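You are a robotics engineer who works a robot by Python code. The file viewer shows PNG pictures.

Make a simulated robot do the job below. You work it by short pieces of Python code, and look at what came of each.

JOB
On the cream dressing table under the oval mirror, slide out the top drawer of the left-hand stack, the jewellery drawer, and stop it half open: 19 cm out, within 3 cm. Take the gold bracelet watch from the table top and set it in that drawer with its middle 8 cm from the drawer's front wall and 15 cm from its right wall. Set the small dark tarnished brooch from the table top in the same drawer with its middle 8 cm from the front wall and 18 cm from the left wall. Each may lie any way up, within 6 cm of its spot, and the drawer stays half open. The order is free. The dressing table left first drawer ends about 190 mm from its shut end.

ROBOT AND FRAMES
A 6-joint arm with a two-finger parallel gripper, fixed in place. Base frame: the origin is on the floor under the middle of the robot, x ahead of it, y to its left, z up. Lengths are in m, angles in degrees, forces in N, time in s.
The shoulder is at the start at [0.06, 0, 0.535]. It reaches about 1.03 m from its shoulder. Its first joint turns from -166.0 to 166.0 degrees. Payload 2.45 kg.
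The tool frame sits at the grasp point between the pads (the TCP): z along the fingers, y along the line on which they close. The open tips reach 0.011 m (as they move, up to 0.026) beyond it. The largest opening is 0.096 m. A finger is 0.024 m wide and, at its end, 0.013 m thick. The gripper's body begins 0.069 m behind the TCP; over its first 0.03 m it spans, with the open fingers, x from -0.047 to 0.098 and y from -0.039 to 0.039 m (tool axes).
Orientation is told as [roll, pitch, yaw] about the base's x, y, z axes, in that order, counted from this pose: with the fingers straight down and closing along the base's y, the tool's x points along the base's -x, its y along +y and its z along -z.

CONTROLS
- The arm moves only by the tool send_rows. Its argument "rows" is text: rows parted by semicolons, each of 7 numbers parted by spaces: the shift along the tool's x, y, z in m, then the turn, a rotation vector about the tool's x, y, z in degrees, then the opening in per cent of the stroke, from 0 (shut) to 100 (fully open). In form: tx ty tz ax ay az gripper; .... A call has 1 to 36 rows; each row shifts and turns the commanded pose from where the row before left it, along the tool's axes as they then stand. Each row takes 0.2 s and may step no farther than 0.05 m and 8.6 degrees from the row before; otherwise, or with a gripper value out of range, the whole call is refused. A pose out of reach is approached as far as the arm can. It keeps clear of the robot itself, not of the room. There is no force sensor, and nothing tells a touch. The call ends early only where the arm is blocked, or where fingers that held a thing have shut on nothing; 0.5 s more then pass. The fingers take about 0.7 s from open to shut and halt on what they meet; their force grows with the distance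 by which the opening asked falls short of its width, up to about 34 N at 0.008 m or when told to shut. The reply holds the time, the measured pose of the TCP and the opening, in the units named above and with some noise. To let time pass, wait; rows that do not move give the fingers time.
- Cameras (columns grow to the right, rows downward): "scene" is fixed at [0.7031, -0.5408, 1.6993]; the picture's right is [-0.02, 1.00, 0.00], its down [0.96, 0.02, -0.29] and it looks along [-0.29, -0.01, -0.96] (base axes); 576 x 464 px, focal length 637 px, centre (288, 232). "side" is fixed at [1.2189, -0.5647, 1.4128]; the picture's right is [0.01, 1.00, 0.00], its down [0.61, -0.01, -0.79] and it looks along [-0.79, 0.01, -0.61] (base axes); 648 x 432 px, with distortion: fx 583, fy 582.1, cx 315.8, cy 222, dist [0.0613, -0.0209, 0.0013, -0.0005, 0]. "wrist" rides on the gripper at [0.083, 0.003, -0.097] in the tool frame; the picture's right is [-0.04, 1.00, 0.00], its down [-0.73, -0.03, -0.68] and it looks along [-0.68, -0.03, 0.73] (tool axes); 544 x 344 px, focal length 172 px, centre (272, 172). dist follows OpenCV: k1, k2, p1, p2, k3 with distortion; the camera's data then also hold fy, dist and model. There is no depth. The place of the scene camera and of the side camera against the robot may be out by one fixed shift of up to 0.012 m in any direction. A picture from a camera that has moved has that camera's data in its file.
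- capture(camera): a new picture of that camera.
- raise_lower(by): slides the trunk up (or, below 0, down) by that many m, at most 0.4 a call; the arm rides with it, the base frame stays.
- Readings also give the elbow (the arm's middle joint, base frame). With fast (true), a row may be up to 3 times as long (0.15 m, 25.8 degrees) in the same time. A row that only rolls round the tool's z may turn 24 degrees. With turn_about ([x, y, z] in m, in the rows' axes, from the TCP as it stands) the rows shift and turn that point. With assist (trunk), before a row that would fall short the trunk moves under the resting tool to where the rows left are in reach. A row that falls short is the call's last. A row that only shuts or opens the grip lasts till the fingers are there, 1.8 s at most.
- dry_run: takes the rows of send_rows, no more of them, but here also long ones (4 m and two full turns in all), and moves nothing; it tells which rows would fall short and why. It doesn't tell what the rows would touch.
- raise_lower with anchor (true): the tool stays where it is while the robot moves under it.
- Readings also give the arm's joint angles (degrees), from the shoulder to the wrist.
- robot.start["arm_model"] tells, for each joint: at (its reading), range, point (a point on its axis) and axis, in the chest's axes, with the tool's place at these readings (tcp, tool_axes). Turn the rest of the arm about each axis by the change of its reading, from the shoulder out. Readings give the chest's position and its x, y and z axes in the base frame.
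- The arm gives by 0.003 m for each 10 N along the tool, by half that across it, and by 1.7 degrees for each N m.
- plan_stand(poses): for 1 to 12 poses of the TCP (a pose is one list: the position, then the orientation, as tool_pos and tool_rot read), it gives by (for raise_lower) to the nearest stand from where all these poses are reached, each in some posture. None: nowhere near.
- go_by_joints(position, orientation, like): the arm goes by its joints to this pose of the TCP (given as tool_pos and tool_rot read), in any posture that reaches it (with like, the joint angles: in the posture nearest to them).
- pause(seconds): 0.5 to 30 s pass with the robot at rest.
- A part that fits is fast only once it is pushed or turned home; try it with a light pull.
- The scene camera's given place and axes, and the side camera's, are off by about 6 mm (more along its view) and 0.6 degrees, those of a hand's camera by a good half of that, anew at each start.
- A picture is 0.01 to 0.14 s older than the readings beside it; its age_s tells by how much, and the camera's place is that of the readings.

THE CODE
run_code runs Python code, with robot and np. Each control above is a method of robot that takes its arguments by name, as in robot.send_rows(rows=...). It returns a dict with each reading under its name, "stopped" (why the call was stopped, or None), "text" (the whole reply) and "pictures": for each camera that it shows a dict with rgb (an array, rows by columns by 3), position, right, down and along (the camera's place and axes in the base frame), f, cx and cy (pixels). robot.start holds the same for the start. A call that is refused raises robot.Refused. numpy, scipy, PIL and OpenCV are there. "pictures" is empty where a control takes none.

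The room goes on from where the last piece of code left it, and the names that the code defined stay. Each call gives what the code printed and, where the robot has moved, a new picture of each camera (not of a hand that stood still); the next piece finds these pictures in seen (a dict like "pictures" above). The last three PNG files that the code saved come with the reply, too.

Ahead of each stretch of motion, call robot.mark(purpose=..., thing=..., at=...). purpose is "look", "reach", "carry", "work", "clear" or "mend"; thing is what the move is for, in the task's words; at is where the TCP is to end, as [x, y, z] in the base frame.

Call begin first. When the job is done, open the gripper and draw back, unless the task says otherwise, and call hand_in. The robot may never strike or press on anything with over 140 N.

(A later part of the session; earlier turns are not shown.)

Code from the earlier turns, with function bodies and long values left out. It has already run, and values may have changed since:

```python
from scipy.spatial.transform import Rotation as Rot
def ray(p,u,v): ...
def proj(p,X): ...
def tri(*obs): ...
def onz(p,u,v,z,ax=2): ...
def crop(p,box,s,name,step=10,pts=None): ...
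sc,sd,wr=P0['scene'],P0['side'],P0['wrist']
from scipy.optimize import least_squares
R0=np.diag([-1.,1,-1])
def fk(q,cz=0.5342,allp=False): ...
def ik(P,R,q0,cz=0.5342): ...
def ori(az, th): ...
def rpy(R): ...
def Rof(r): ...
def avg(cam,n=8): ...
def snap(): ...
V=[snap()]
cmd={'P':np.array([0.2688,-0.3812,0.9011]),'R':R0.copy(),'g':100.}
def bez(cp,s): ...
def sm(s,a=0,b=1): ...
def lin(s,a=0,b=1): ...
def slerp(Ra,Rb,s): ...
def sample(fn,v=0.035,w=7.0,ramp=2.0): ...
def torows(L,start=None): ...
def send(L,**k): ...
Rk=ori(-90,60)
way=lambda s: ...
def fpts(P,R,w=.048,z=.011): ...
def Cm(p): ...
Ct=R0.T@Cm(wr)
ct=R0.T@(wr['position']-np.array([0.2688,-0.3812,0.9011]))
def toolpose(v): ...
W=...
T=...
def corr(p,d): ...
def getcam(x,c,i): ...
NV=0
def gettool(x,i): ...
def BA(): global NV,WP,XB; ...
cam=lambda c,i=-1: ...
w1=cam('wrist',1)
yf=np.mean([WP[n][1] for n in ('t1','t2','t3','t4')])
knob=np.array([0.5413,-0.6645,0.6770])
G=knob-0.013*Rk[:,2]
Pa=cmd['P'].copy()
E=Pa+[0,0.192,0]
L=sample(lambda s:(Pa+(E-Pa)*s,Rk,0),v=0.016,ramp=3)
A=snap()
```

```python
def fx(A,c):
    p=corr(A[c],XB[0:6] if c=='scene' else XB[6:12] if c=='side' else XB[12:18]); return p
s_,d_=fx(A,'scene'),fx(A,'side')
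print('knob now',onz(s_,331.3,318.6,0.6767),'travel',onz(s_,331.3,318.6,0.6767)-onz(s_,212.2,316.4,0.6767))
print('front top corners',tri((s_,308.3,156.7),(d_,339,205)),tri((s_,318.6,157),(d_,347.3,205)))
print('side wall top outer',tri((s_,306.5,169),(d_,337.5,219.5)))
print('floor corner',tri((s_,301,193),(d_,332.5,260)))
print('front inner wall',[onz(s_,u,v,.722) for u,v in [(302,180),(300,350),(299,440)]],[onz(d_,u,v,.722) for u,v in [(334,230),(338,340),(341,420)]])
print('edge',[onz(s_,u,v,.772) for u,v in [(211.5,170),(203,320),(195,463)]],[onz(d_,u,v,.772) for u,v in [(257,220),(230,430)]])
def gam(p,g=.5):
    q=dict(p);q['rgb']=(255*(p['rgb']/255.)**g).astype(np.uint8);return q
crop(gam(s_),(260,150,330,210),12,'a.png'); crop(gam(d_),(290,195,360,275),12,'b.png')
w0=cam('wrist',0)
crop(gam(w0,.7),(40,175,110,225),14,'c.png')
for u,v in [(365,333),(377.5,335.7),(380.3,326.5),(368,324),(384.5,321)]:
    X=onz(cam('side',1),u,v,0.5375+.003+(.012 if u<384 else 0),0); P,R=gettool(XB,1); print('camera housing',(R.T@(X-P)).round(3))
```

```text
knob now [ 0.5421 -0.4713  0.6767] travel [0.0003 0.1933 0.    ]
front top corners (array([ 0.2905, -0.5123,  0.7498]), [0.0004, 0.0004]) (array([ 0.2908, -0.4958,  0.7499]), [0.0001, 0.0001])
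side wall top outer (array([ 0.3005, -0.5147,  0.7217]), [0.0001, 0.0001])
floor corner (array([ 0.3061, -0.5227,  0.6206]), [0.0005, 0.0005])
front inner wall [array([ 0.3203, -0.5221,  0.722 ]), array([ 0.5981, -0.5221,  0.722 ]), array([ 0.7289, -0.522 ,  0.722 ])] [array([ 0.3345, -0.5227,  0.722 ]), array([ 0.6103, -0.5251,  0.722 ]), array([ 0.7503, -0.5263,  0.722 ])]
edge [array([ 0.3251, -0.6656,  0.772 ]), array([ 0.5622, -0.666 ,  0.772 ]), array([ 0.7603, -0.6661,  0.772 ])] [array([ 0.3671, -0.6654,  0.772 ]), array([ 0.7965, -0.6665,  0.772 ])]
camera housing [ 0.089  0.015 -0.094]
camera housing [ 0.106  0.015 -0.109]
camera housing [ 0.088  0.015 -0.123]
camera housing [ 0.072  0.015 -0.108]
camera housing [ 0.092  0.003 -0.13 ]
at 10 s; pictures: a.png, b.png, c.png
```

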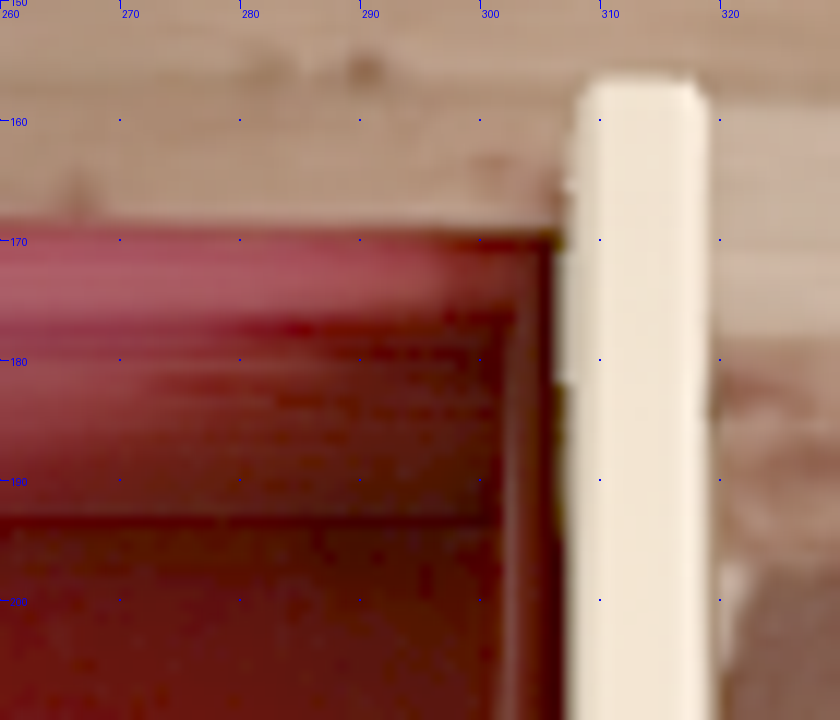

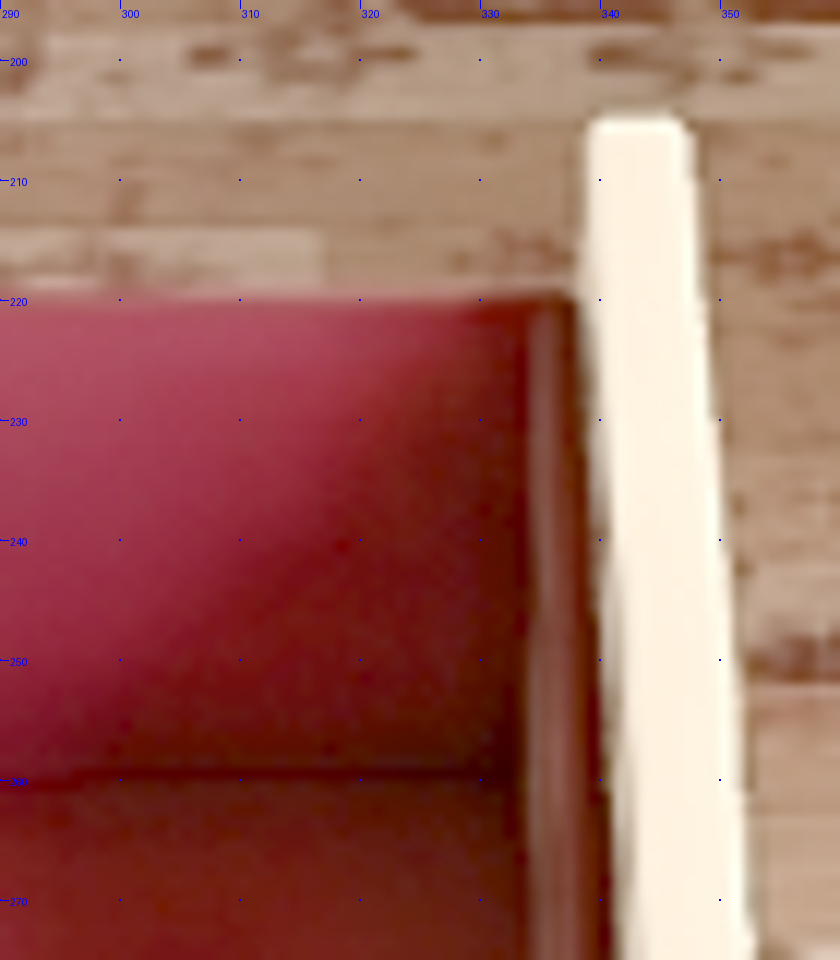

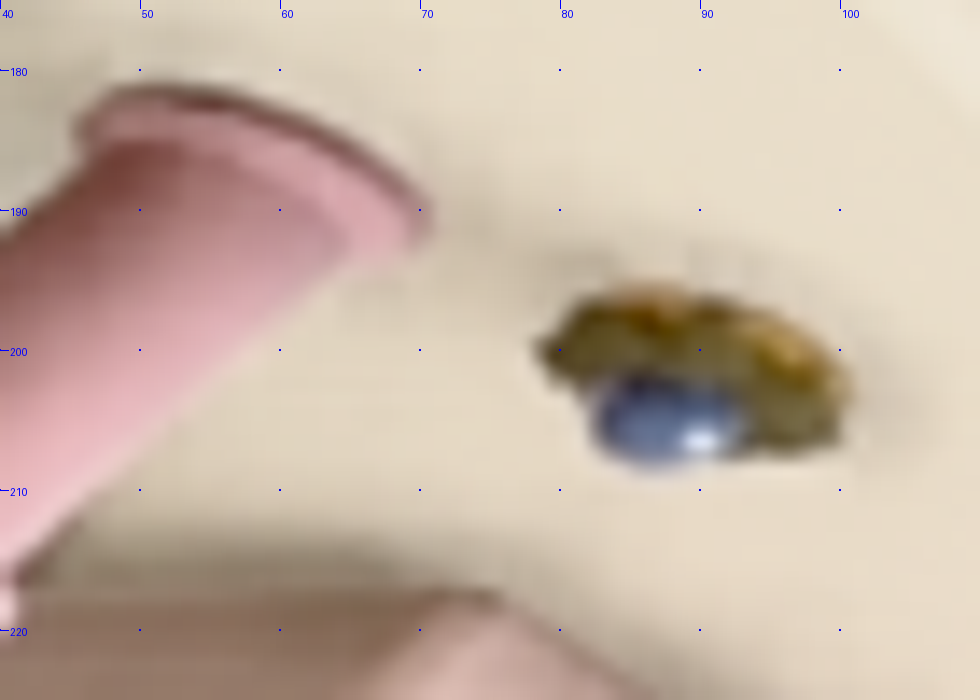

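```python
print('table edge top', [onz(w1,u,v,-0.667,1) for u,v in [(60,221.5),(230,218.3),(500,212.5)]])
Pa=cmd['P'].copy(); E=Pa+[0,0.022,0.03]
robot.mark(purpose='clear',thing='knob of the top drawer',at=(E+[0,0,.08]).round(3).tolist())
L=[(Pa,Rk,50)]+sample(lambda s:(bez([Pa,Pa-0.022*Rk[:,2],E],s),Rk,50),v=0.02,ramp=1)
r=send(L)
r=robot.raise_lower(by=0.08); print(r['text'])
```

```text
table edge top [array([ 0.2891, -0.667 ,  0.7749]), array([ 0.491 , -0.667 ,  0.7748]), array([ 0.7939, -0.667 ,  0.7738])]
clock: 11.4
tool_pos: [0.5426, -0.4393, 0.7144]
tool_rot: [-0.2, -60.2, -90.0]
grip_width: 0.0481
joint angles: [27.0, 18.1, 0.0, 91.9, -66.7, 57.4, 95.7]
elbow: [0.2073, -0.076, 0.9182]
joints allow a turn about the tool's z of: [70.0, -260.0]
trunk travel left (down, up): [-0.07, 0.08]
chest position: [-0.0002, -0.0001, 0.5342]
chest axes: [[1.0, 0.0, -0.0001], [0.0, 1.0, 0.0001], [0.0001, -0.0001, 1.0]]
stopped None | cmd [ 0.5413 -0.4392  0.7135] [ -0. -60. -90.]
clock: 12.9
tool_pos: [0.5421, -0.438, 0.7944]
tool_rot: [-0.2, -60.2, -90.0]
grip_width: 0.0477
joint angles: [27.1, 18.1, 0.0, 91.9, -66.8, 57.4, 95.8]
elbow: [0.2105, -0.0773, 0.9972]
trunk travel left (down, up): [-0.15, 0.0]
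chest position: [-0.0, -0.0002, 0.6145]
chest axes: [[1.0, 0.0, -0.0001], [0.0, 1.0, 0.0], [0.0001, 0.0, 1.0]]
at 13 s; pictures: scene, wrist, side
```

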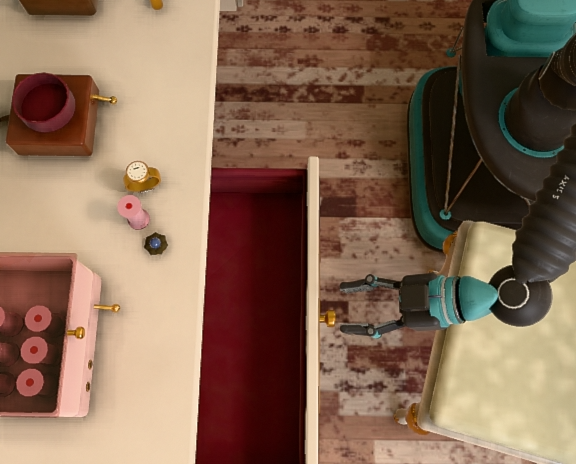

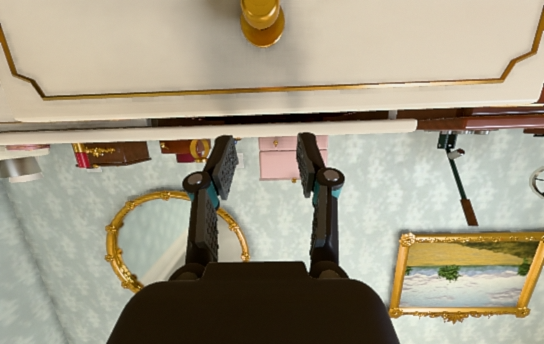

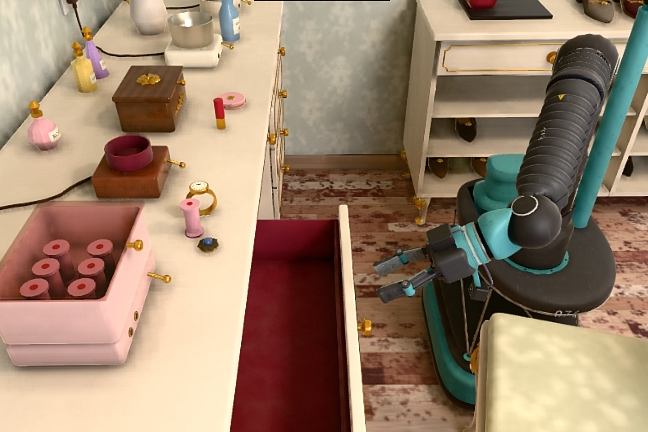

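```python
cmd['P']=cmd['P']+[0,0,0.0803]; CZ=0.6145
V.append(snap())
ZT=0.776
Rb=ori(-103,48); ab=np.array([np.cos(np.radians(-103)),np.sin(np.radians(-103)),0])
bro=np.array([0.4503,-0.7417,ZT])
Gb=bro+0.002*ab+[0,0,.001]-Rb@[0.012,0,0.025]
preb=Gb-0.045*Rb[:,2]
print(Gb,ik(Gb,Rb,r['joint angles'],CZ))
Pa=cmd['P'].copy()
L=sample(lambda s:(bez([Pa,Pa+[-.02,-.06,.05],preb-0.06*Rb[:,2],preb],s),slerp(Rk,Rb,sm(s,0,.8)),50))
print(len(L),robot.dry_run(rows=torows(L+[(Gb,Rb,50)]))['text'])
robot.mark(purpose='reach',thing='small dark tarnished brooch',at=Gb.round(3).tolist())
r=send(L)
V.append(snap())
print(toolpose(V[-1])[0],fk(r['joint angles'],r['chest position'][2])[0])
P,R=toolpose(V[-1]); pts=fpts(P,R,.024,.0235)
crop(cam('scene'),(110,180,230,290),8,'a.png',pts=pts)
crop(cam('side'),(170,170,290,270),8,'b.png',pts=pts)
crop(cam('wrist'),(150,85,350,215),6,'c.png',pts=[WP['gem'],WP['rtop'],WP['dial'],bro,[*WP['rtop'][:2],ZT]])
```

```text
[ 0.45222312 -0.73337006  0.802646  ] (array([ 53.2,  49.4,   0. ,  32.1, -37.8,  67.9,  54.7]), 0.0)
11 every row is in reach
clock: 15.5
tool_pos: [0.4596, -0.7015, 0.8346]
tool_rot: [0.0, -47.8, -102.9]
grip_width: 0.0481
joint angles: [51.1, 45.2, 0.0, 35.2, -38.2, 69.9, 55.4]
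elbow: [0.2613, -0.2541, 0.8807]
joints allow a turn about the tool's z of: [110.0, -220.0]
trunk travel left (down, up): [-0.15, 0.0]
chest position: [-0.0, -0.0003, 0.6145]
chest axes: [[1.0, 0.0, -0.0001], [0.0, 1.0, 0.0002], [0.0001, -0.0002, 1.0]]
stopped None | cmd [ 0.4597 -0.7008  0.8328] [   0.  -48. -103.]
[ 0.46038262 -0.70284504  0.83281676] [ 0.46070232 -0.70162122  0.8344117 ]
at 15 s; pictures: scene, wrist, side, a.png, b.png, c.png
```

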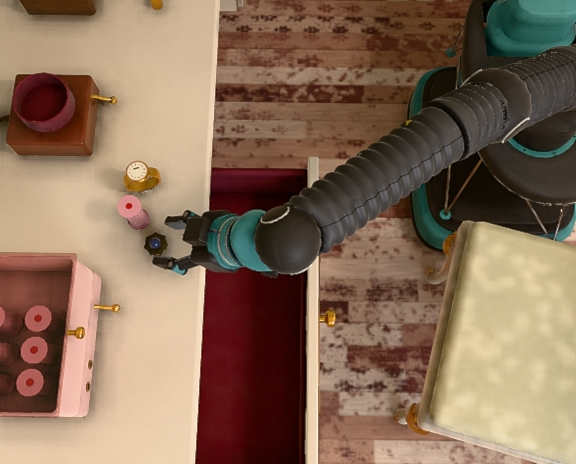

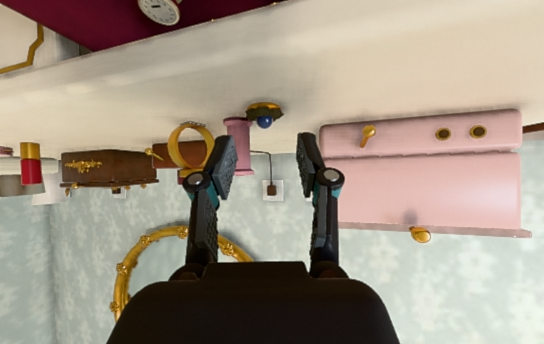

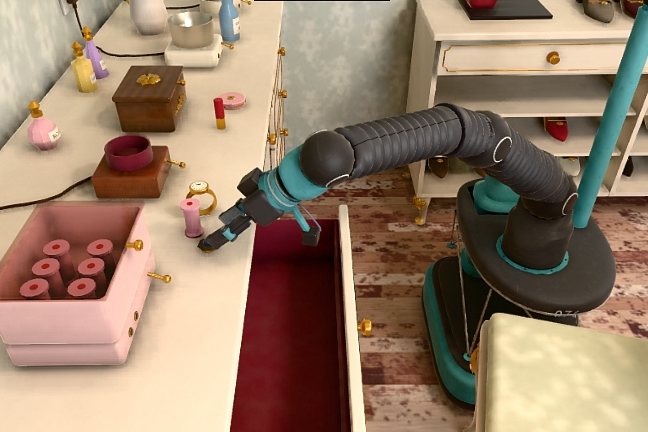

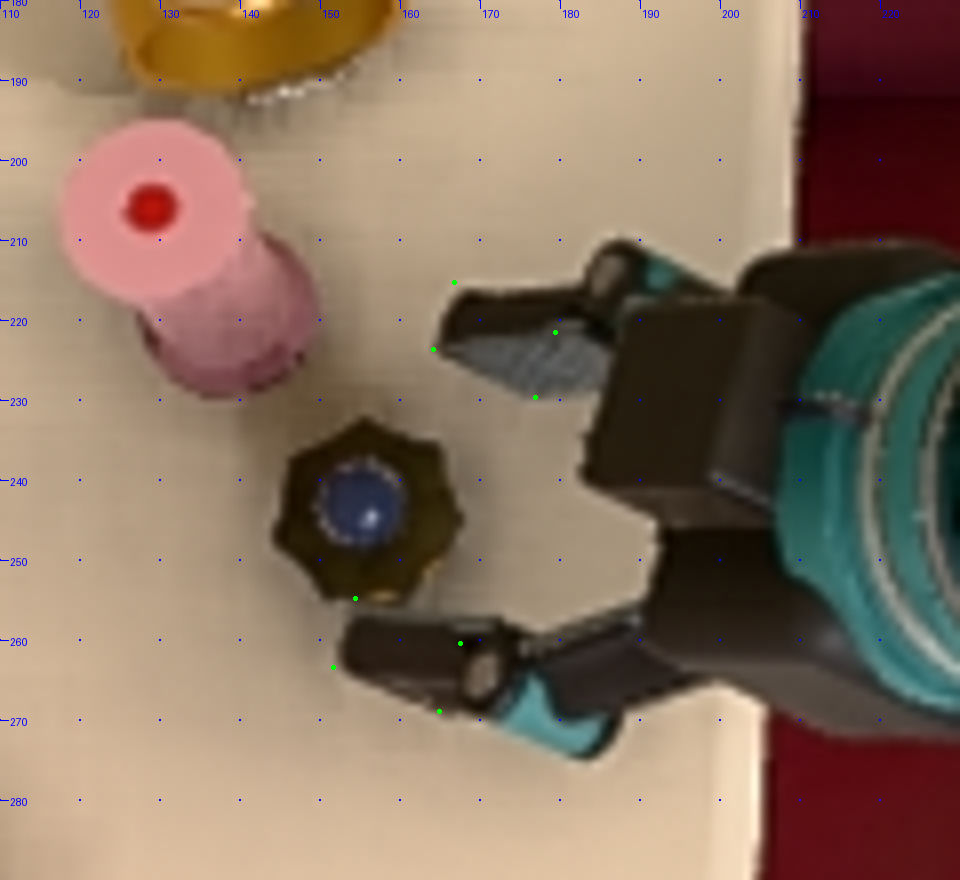

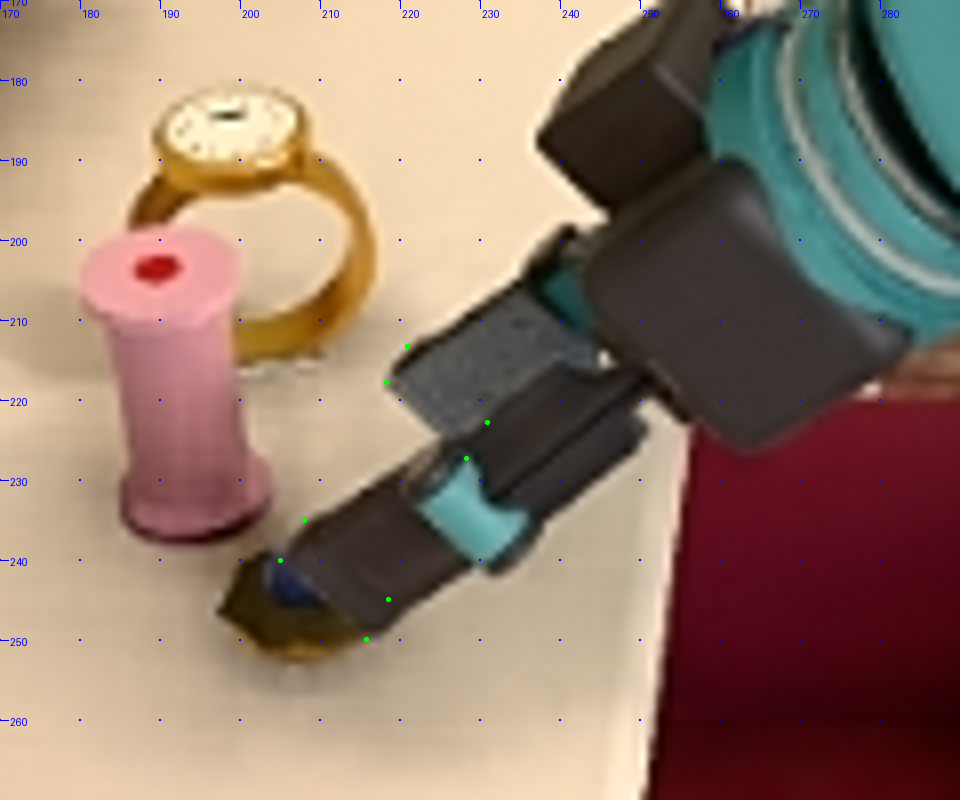

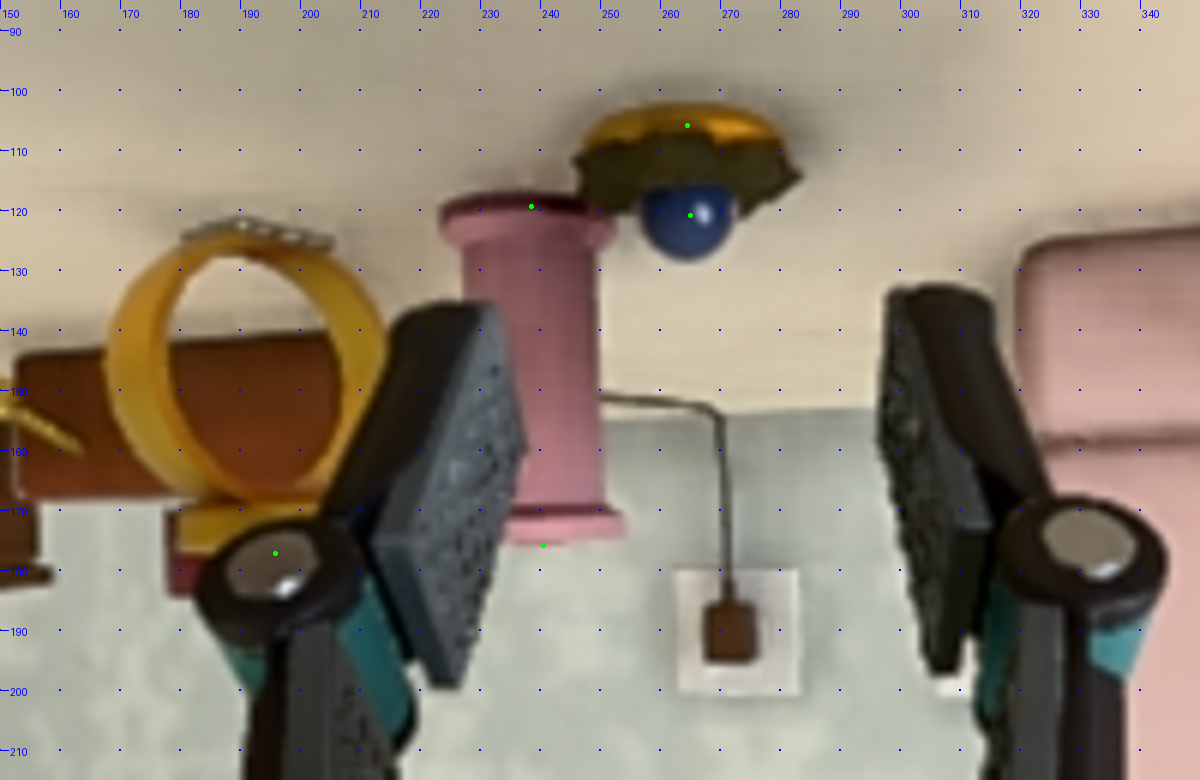

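```python
i=len(V)-1
W['gem'].append(('wrist',i,264.5,120.7,.8)); W['rtop'].append(('wrist',i,240,175,1.))
BA()
w=cam('wrist'); P,R=gettool(XB,-1); print('tool',P,rpy(R),P-cmd['P'])
def circ(c,r,z,n=24): return [[c[0]+r*np.cos(a),c[1]+r*np.sin(a),z] for a in np.linspace(0,2*np.pi,n,endpoint=False)]
# pad corners in the tool frame
for u,v,sx in [(232,135.3,1),(297.5,133.3,1),(237.8,159.5,-1),(296,158,-1)]:
    o,d=ray(w,u,v); o=R.T@(o-P); d=R.T@d; print('pad corner',(o+d*(sx*.012-o[0])/d[0]).round(4))
print('thing in drawer',onz(w,160,10,.632),onz(w,212,20,.622),onz(w,275,3,.622))
crop(w,(210,90,300,140),12,'c.png',pts=circ(WP['gem'],.015,.776)+circ(WP['rtop'],.016,.776))
crop(cam('side',0),(175,190,225,260),14,'b.png',pts=circ(WP['gem'],.015,.776)+circ(WP['rtop'],.016,.776)+circ(WP['rtop'],.016,WP['rtop'][2]))
crop(gam(w,.6),(60,0,320,70),4,'a.png')
```

```text
rms 0.38 max 1.5
scene [ 4.9 -3.3 -7.4] [-0.28 -0.03  0.45]
side [ 2.5 -3.5 -1.8] [ 0.21 -0.24 -0.05]
wrist [ 5.1 -2.2  8.8] [-0.24  0.07  0.  ]
tool feats [ 0.0122  0.0616 -0.0359  0.0119  0.0482  0.0103]
knob1 [ 0.5418 -0.6644  0.6766] [0.7 1.2 1. ]
knob2 [ 0.5418 -0.6643  0.5256] [1.  1.3 2.7]
knob3 [ 0.5414 -0.6643  0.3717] [1.1 1.5 5.5]
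knob4 [ 0.5419 -0.6645  0.2156] [1.1 1.6 7.5]
rtop [ 0.41   -0.7718  0.8404] [0.8 1.1 0.9]
gem [ 0.4501 -0.7412  0.7896] [0.8 1.2 1.1]
dial [ 0.3559 -0.7646  0.8406] [1.3 1.1 1.7]
ball [ 0.5503 -0.7887  0.7975] [1.2 1.4 1.6]
ball2 [ 0.2203 -0.8227  0.8008] [2.7 1.7 3.2]
bknob [ 0.6005 -0.8006  0.9072] [1.1 1.4 1.5]
t1 [ 0.3079 -0.6868  0.6445] [1.3 1.3 1.5]
t2 [ 0.3293 -0.6865  0.6229] [1.3 1.4 1.5]
t3 [ 0.3078 -0.6866  0.7084] [1.1 1.2 1.3]
t4 [ 0.3292 -0.687   0.7293] [1.  1.2 1.3]
t5 [ 0.3292 -0.6863  0.5779] [1.4 1.5 1.7]
t6 [ 0.2677 -0.6863  0.6667] [1.2 1.2 1.5]
t7 [ 0.2675 -0.6865  0.7163] [1.1 1.2 1.4]
tool [ 0.46049359 -0.70286401  0.83293355] [   0.15840453  -47.86657009 -102.89700197] [ 0.00074777 -0.00207837  0.00017667]
pad corner [ 0.012  -0.0246  0.0237]
pad corner [0.012  0.0241 0.0233]
pad corner [-0.012  -0.0246  0.0247]
pad corner [-0.012   0.0244  0.0243]
thing in drawer [ 0.312  -0.7669  0.632 ] [ 0.3587 -0.8076  0.622 ] [ 0.4496 -0.8081  0.622 ]
at 15 s; pictures: c.png, b.png, a.png
```

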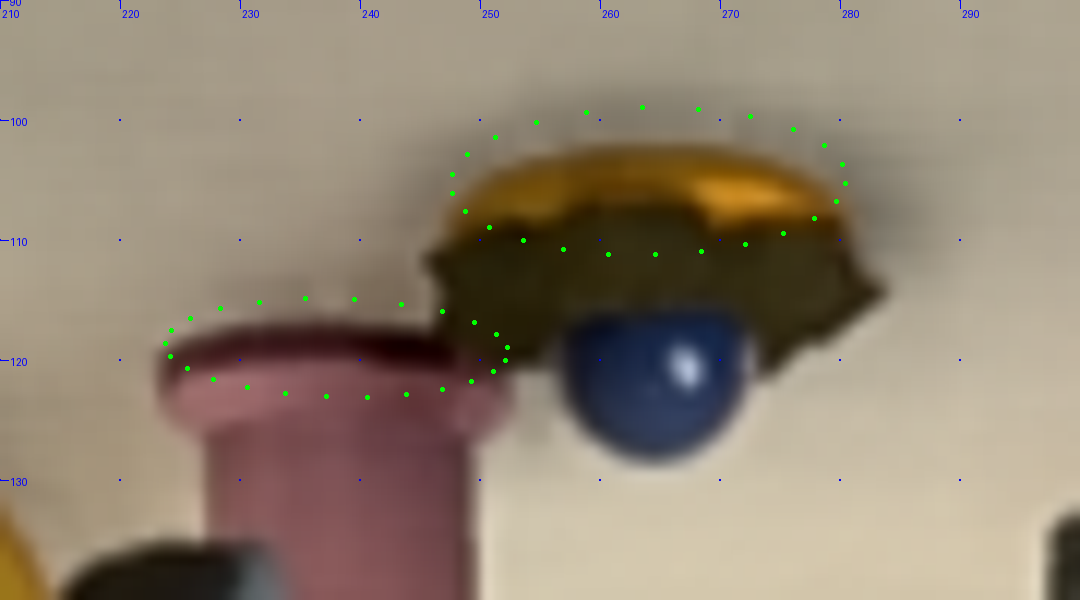

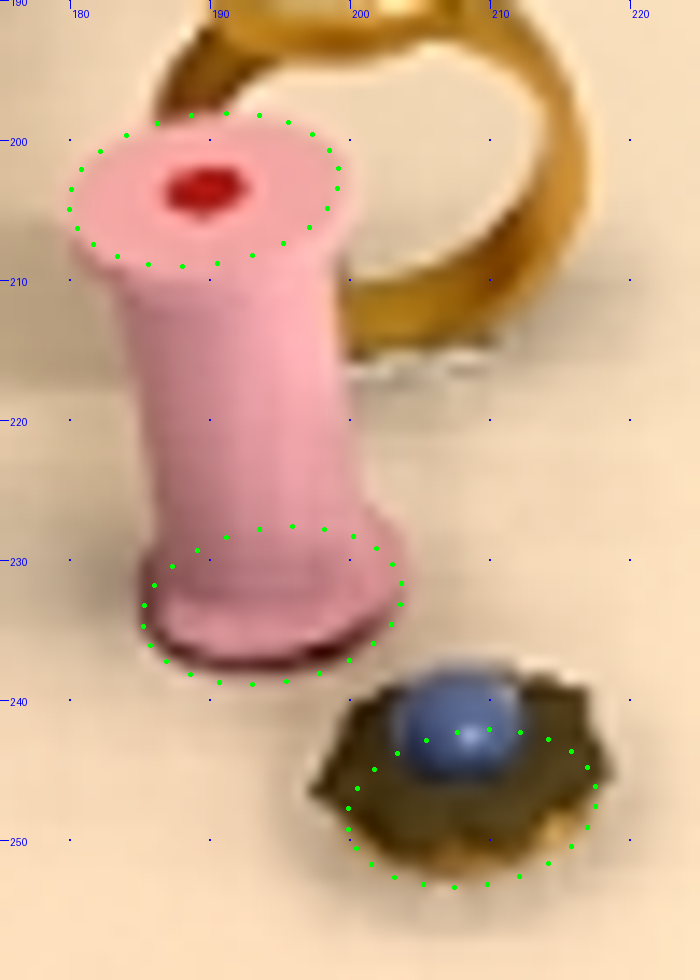

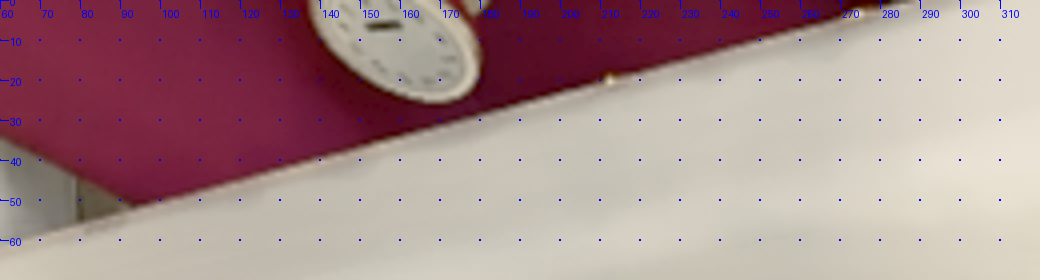

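```python
ZT=0.778
bro=np.array([0.4501,-0.7413,ZT])
Gb=bro+0.002*ab+[0,0,.001]-Rb@[0.012,0,0.025]-np.array([.0005,-.0017,.0002])
Pa=cmd['P'].copy()
robot.mark(purpose='reach',thing='small dark tarnished brooch',at=Gb.round(3).tolist())
L=sample(lambda s:(Pa+(Gb-Pa)*s,Rb,50),v=0.013,ramp=1.5)+[(Gb,Rb,20)]
r=send(L)
A=snap(); print(toolpose(A)[0])
crop(A['scene'],(110,180,230,290),8,'a.png')
crop(A['side'],(170,170,290,270),8,'b.png')
crop(A['wrist'],(170,100,350,215),6,'c.png')
```

```text
clock: 17.5
tool_pos: [0.4528, -0.7317, 0.806]
tool_rot: [0.0, -48.1, -102.8]
grip_width: 0.0387
joint angles: [53.1, 49.0, 0.0, 32.4, -37.8, 67.9, 54.5]
elbow: [0.2648, -0.2726, 0.8523]
joints allow a turn about the tool's z of: [110.0, -220.0]
trunk travel left (down, up): [-0.15, 0.0]
chest position: [-0.0, -0.0001, 0.6145]
chest axes: [[1.0, -0.0001, 0.0001], [0.0001, 1.0, -0.0001], [-0.0001, 0.0001, 1.0]]
stopped None | cmd [ 0.4515 -0.7313  0.8044] [   0.  -48. -103.]
[ 0.45433383 -0.73202368  0.80553267]
at 18 s; pictures: scene, wrist, side, a.png, b.png, c.png
```

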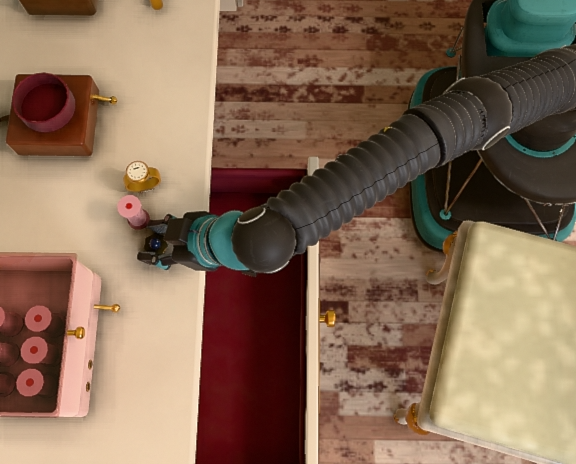

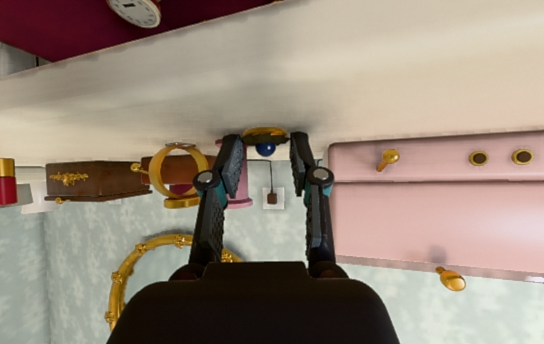

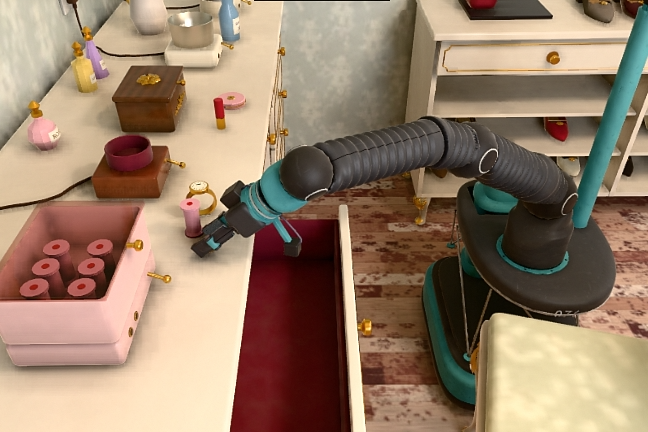

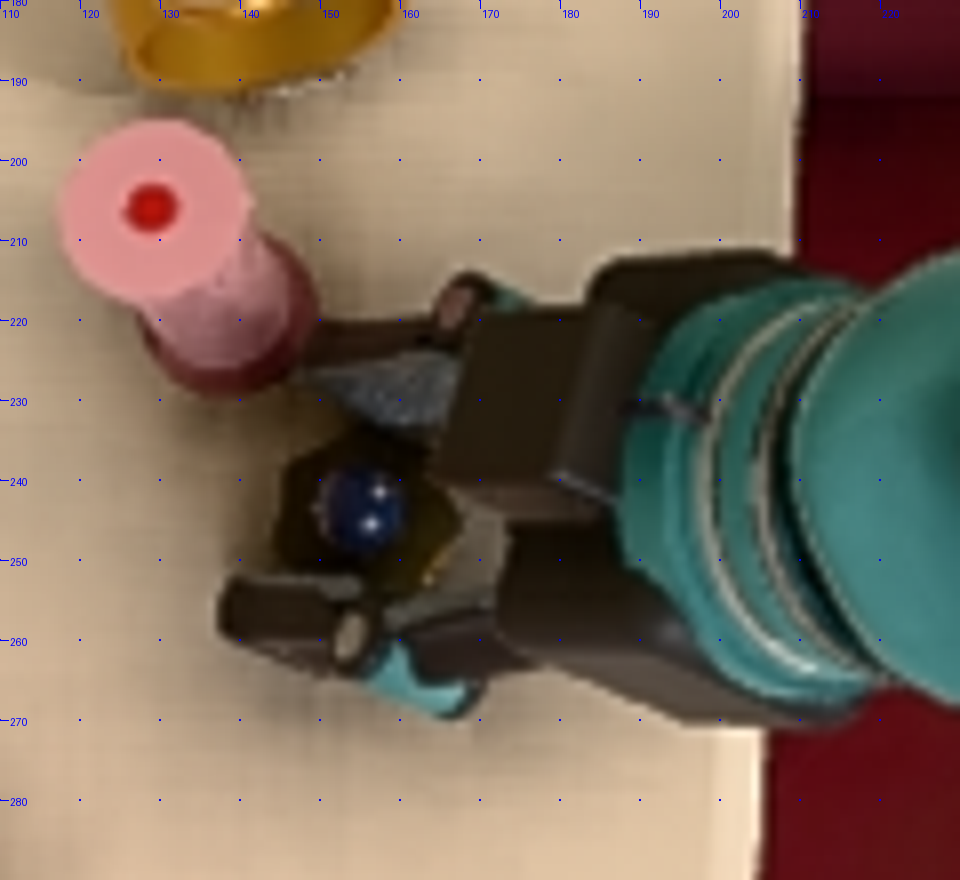

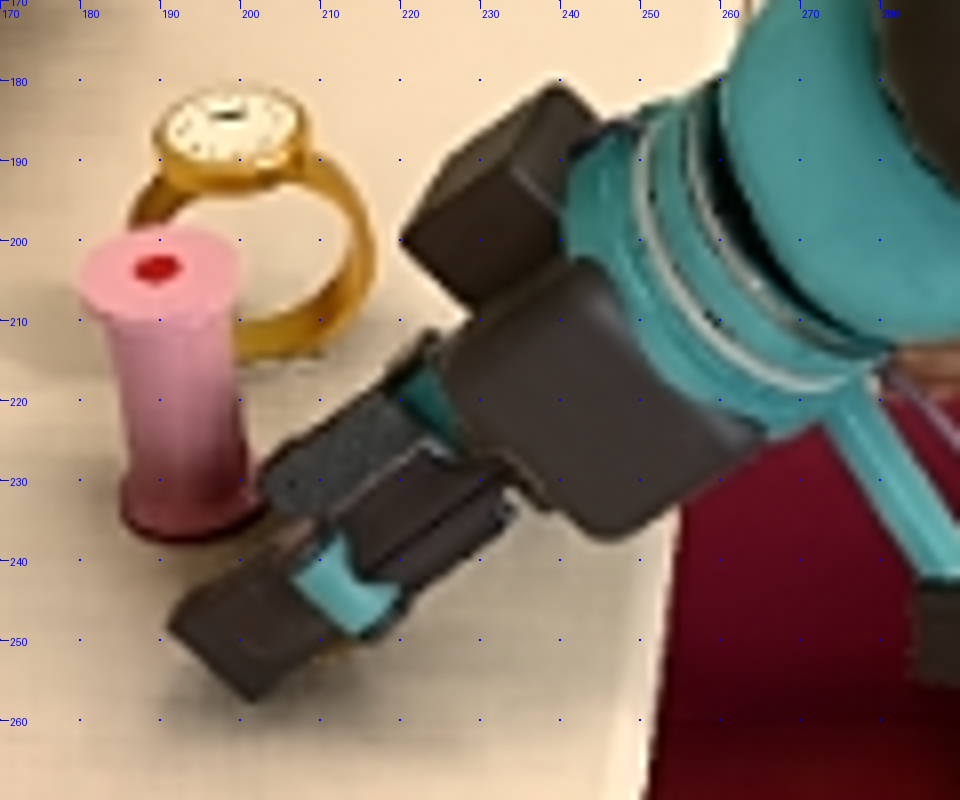

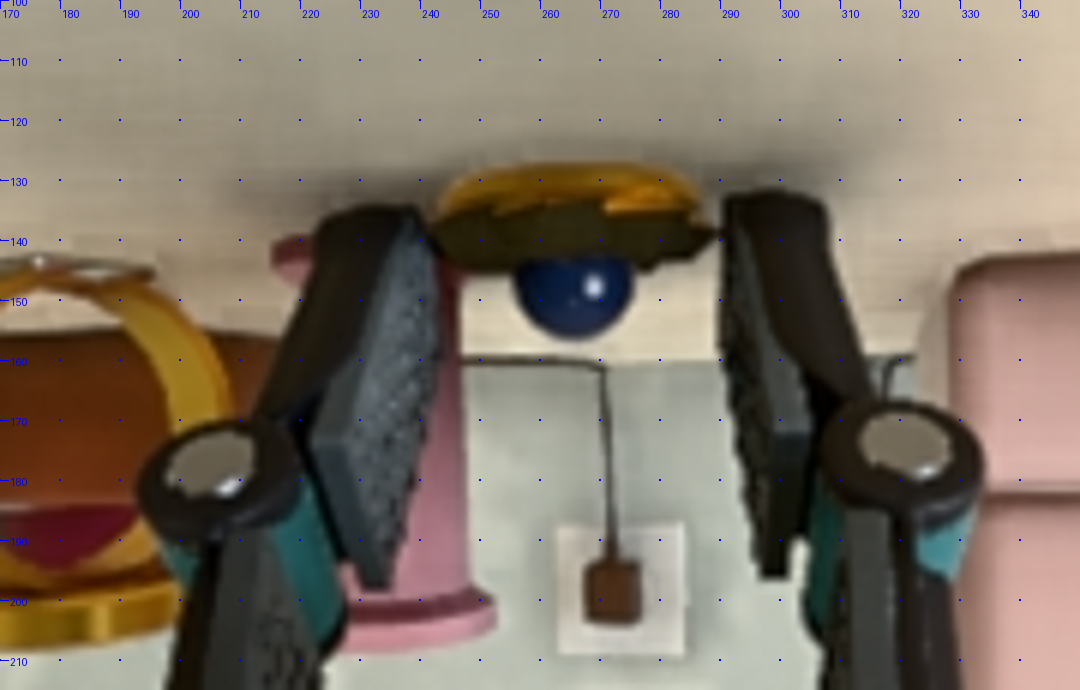

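```python
V.append(A)
Pg,Rg=toolpose(A); bro_t=Rg.T@(np.array([0.452,-0.741,ZT])-Pg); print('brooch bottom centre in tool',bro_t)
Rp=ori(0,45); spotB=np.array([0.592,-0.600,0.621]); Eb=spotB-Rp@bro_t
robot.mark(purpose='carry',thing='small dark tarnished brooch',at=Eb.round(3).tolist())
Pa=cmd['P'].copy(); E=Pa+[0.008,0.025,0.03]
r=send(sample(lambda s:(bez([Pa,Pa+[0,0.003,0.02],E],s),Rb,20),v=0.015,ramp=1.5))
A=snap()
crop(A['wrist'],(170,100,350,215),6,'c.png')
crop(cam('wrist',4),(130,130,230,220),10,'a.png')
```

```text
brooch bottom centre in tool [ 0.01431704 -0.00031108  0.02527834]
clock: 18.9
tool_pos: [0.4607, -0.7057, 0.8353]
tool_rot: [0.2, -47.8, -102.9]
grip_width: 0.0387
joint angles: [51.4, 46.7, 0.0, 32.3, -37.8, 70.9, 54.3]
elbow: [0.268, -0.2573, 0.8739]
joints allow a turn about the tool's z of: [110.0, -220.0]
trunk travel left (down, up): [-0.15, 0.0]
chest position: [-0.0, -0.0003, 0.6144]
chest axes: [[1.0, 0.0, -0.0001], [0.0, 1.0, 0.0002], [0.0001, -0.0002, 1.0]]
stopped None | cmd [ 0.4595 -0.7063  0.8344] [   0.  -48. -103.]
at 19 s; pictures: scene, wrist, side, c.png, a.png
```

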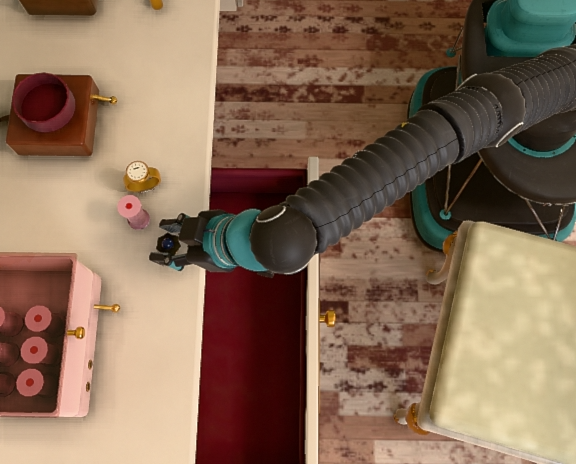

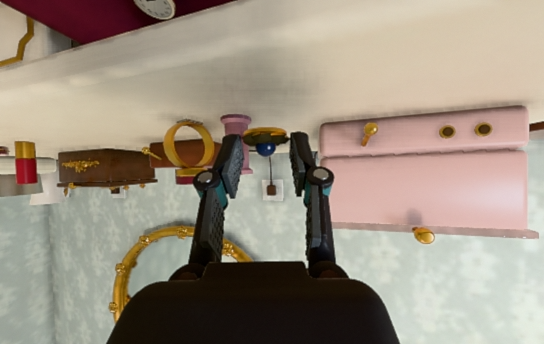

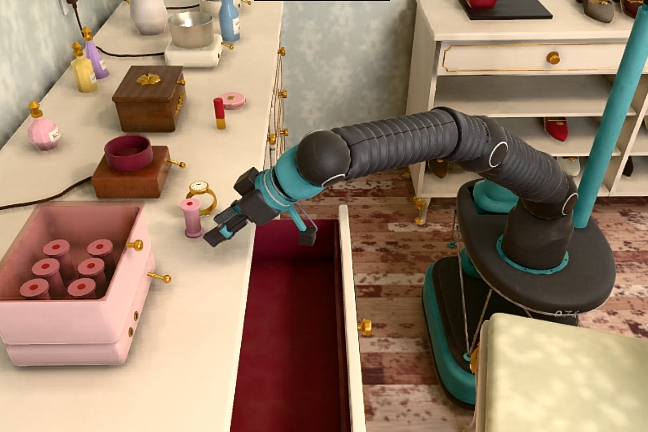

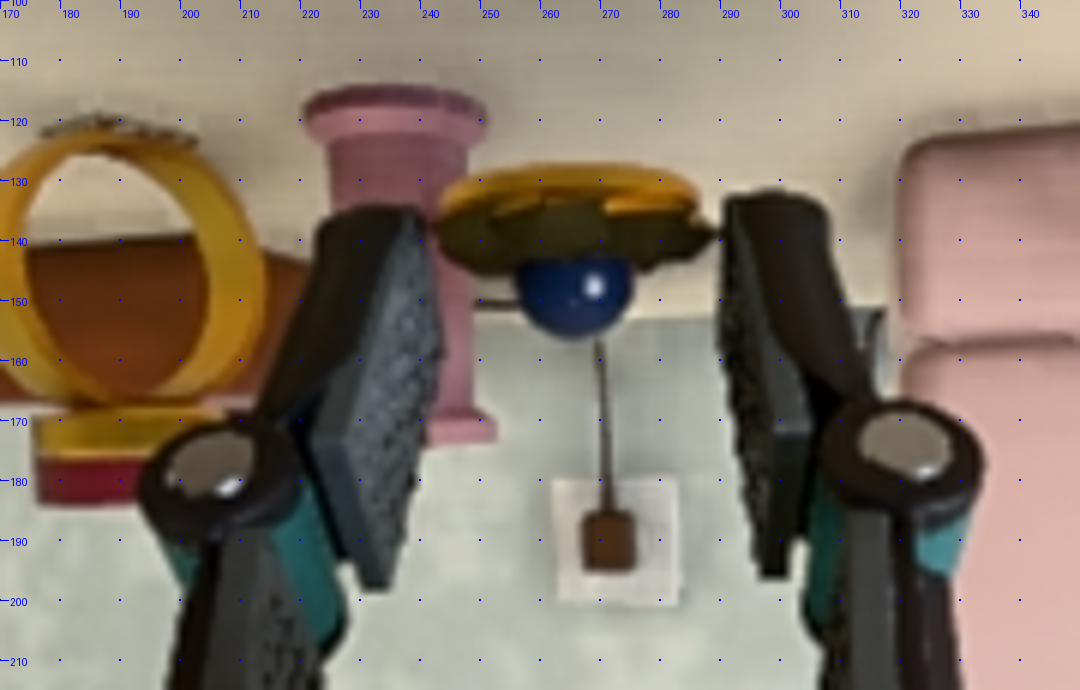

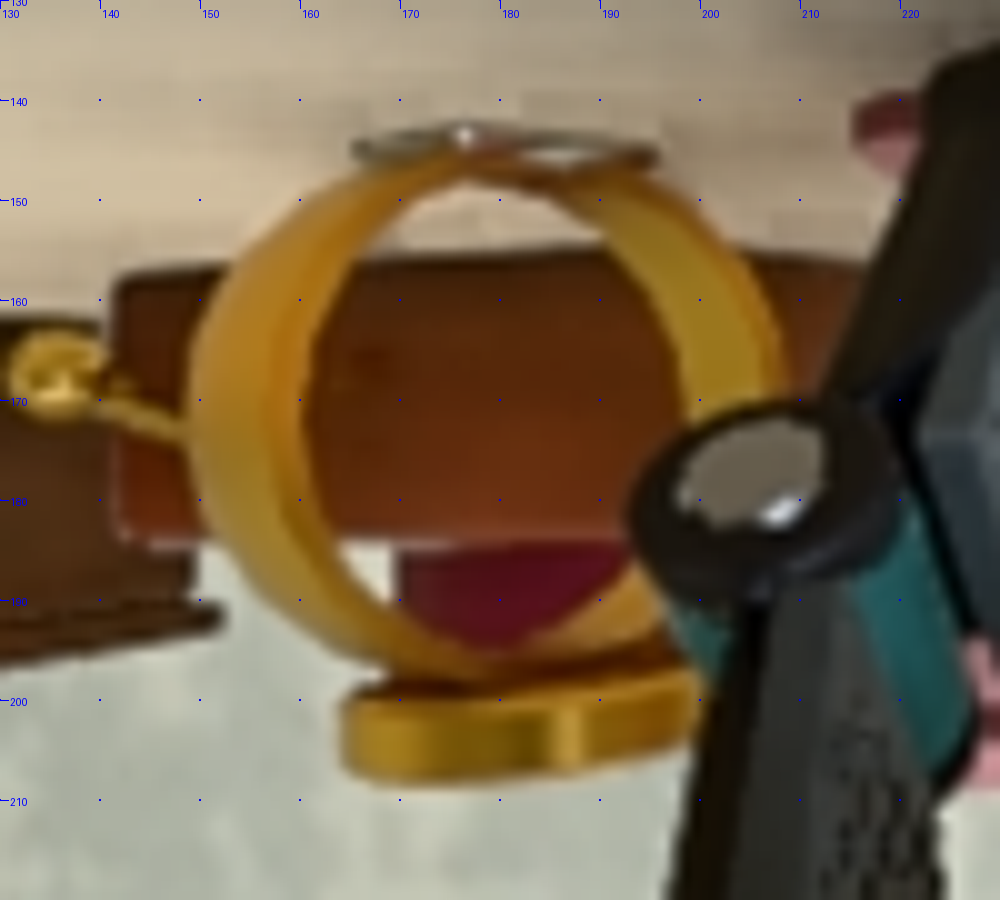

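```python
BOX={'top':([-1,-1.2,.748],[.81,-.665,.778]),'front':([.29,-.513,.604],[.792,-.494,.750]),'fwall':([.30,-.524,.61],[.782,-.513,.723]),
'rwall':([.299,-.95,.61],[.312,-.513,.723]),'lwall':([.770,-.95,.61],[.783,-.513,.723]),'floor':([.3,-.95,.6],[.78,-.513,.621]),
'pink':([.50,-1.0,.778],[.71,-.785,.92]),'roller':([.394,-.788,.778],[.426,-.756,.841]),'watch':([.338,-.793,.778],[.374,-.736,.841]),'knob':([.525,-.495,.66],[.557,-.463,.692])}
def grid(x,y,z,n=(3,3,3)): return [(a,b,c,0.) for a in np.linspace(*x,n[0]) for b in np.linspace(*y,n[1]) for c in np.linspace(*z,n[2])]
def hand(w):
    h=w/2
    return {'finger':grid((-.012,.012),(h,h+.013),(-.02,.025))+grid((-.012,.012),(-h-.013,-h),(-.02,.025)),
    'knuckle':grid((-.013,.013),(-h-.022,h+.022),(-.03,-.015)),
    'body':grid((-.03,.03),(-.039,.039),(-.12,-.069),(5,5,5))+grid((-.047,0),(-.017,.017),(-.11,-.069))+[(0,0,z,.039) for z in np.linspace(-.2216,-.12,8)],
    'cam':[(x,y,z,0.) for x,z in [(.089,-.094),(.098,-.099),(.107,-.109),(.088,-.123),(.092,-.13),(.06,-.112),(.04,-.118)] for y in (-.013,.003,.018)]}
def clear(L,q,w,skip=(),cz=None):
    best={}; H={k:np.array(v) for k,v in hand(w).items()}; qs=[]
    for j,(P,R,g) in enumerate(L):
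        q,e=ik(P,R,q,cz or CZ); qs.append((q,e)); _,_,pp=fk(q,cz or CZ,True)
        parts={k:(P+v[:,:3]@R.T,v[:,3]) for k,v in H.items()}
        parts['fore']=(np.linspace(pp[4],pp[5],15),np.full(15,.043))
        a5=np.cross(pp[5]-pp[4],R[:,2]); a5/=np.linalg.norm(a5); parts['j5']=(np.array([pp[5]+.025*a5,pp[5]-.025*a5]),np.full(2,.028))
        for k,(X,rad) in parts.items():
            for b,(lo,hi) in BOX.items():
                if b in skip: continue
                d=(np.linalg.norm(np.maximum(0,np.maximum(lo-X,X-hi)),axis=1)-rad).min()
                if d<best.get((k,b),(9,))[0]: best[(k,b)]=(round(float(d),3),j)
    print(sorted([(v,k) for k,v in best.items() if v[0]<.04]))
    for q,e in qs[::max(1,len(qs)//6)]+qs[-1:]: print(q,e)
Rp=ori(0,45); spotB=np.array([0.592,-0.599,0.621]); Eb=spotB-Rp@bro_t; print(Eb)
Pa=cmd['P'].copy(); Hb=Eb+[0,0,.025]
def carry(s):
    k=1-(1-lin(s,0,.72))**2
    return bez([Pa,Pa+[.03,.08,.02],[Eb[0],Eb[1],.86],[Eb[0],Eb[1],.85],Hb],s),ori(-103*(1-k),48-3*k),20
Lc=sample(carry,v=0.028,w=7,ramp=2.5); print(len(Lc))
clear(Lc+[(Eb,Rp,20)],r['joint angles'],.05)
print(robot.dry_run(rows=torows(Lc))['text'])
```

```text
[ 0.58424919 -0.59868892  0.64899816]
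23
[((0.002, 23), ('finger', 'floor')), ((0.019, 17), ('knuckle', 'top')), ((0.026, 16), ('finger', 'top')), ((0.027, 18), ('body', 'top')), ((0.028, 23), ('knuckle', 'fwall')), ((0.029, 23), ('cam', 'floor')), ((0.029, 23), ('fore', 'top')), ((0.029, 23), ('knuckle', 'floor')), ((0.031, 0), ('finger', 'roller')), ((0.035, 23), ('j5', 'top')), ((0.036, 23), ('body', 'fwall')), ((0.037, 23), ('finger', 'fwall')), ((0.039, 23), ('fore', 'front')), ((0.039, 23), ('knuckle', 'front'))]
[ 51.4  45.2   0.   35.2 -37.6  69.1  54.2] 0.0
[ 54.   32.9   0.   55.7 -22.6  48.9  31.5] 0.0
[ 57.6  29.7   0.   59.7   7.9  44.7 -10.9] 0.0
[ 60.   34.9   0.   50.4  30.2  59.3 -44.6] 0.0
[ 59.   45.3   0.   38.3  39.2  73.5 -62.7] 0.0
[ 58.5  44.    0.   56.9  44.   60.2 -74.7] 0.0
[ 58.5  45.2   0.   61.7  46.7  56.  -79.7] 0.0
every row is in reach
at 19 s; pictures: scene, wrist, side
```

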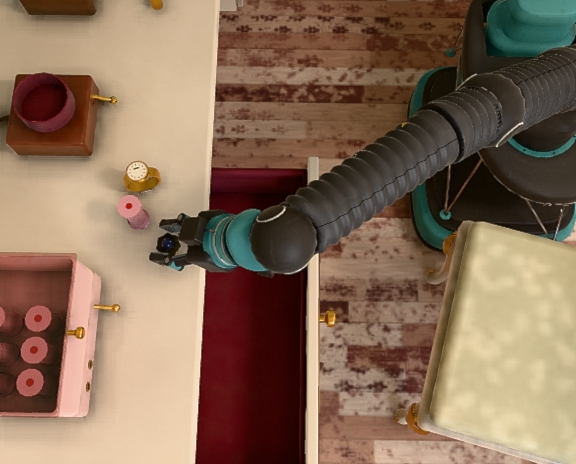

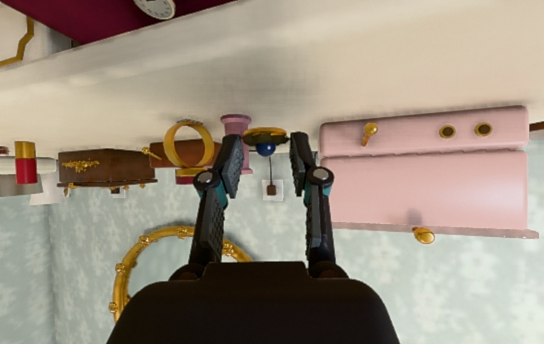

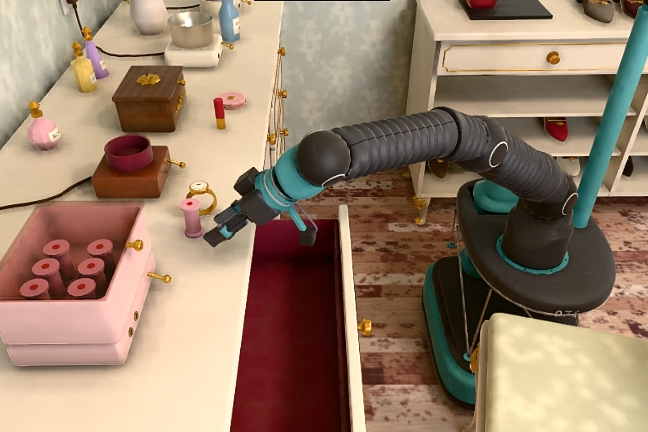

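```python
robot.mark(purpose='carry',thing='small dark tarnished brooch',at=Eb.round(3).tolist())
r=send(Lc)
V.append(snap()); print(toolpose(V[-1])[0])
w=cam('wrist')
pts=[[.772,y,.621] for y in np.arange(-.523,-.9,-.04)]+[[x,-.523,.621] for x in np.arange(.5,.78,.04)]+[[.772,-.523,.722],[.772,-.62,.722]]
crop(gam(w,.6),(0,0,544,344),2,'c.png',step=20,pts=pts)
```

```text
clock: 24.0
tool_pos: [0.5846, -0.5997, 0.6738]
tool_rot: [0.2, -45.0, -0.4]
grip_width: 0.0387
joint angles: [58.5, 44.6, 0.0, 59.1, 45.3, 58.3, -76.8]
elbow: [0.2271, -0.2742, 0.8809]
joints allow a turn about the tool's z of: [250.0, -90.0]
trunk travel left (down, up): [-0.15, 0.0]
chest position: [-0.0, -0.0003, 0.6145]
chest axes: [[1.0, 0.0, -0.0001], [0.0, 1.0, 0.0002], [0.0001, -0.0002, 1.0]]
stopped None | cmd [ 0.5842 -0.5987  0.674 ] [  0. -45.   0.]
[ 0.58386473 -0.59880699  0.67252999]
at 24 s; pictures: scene, wrist, side, c.png
```

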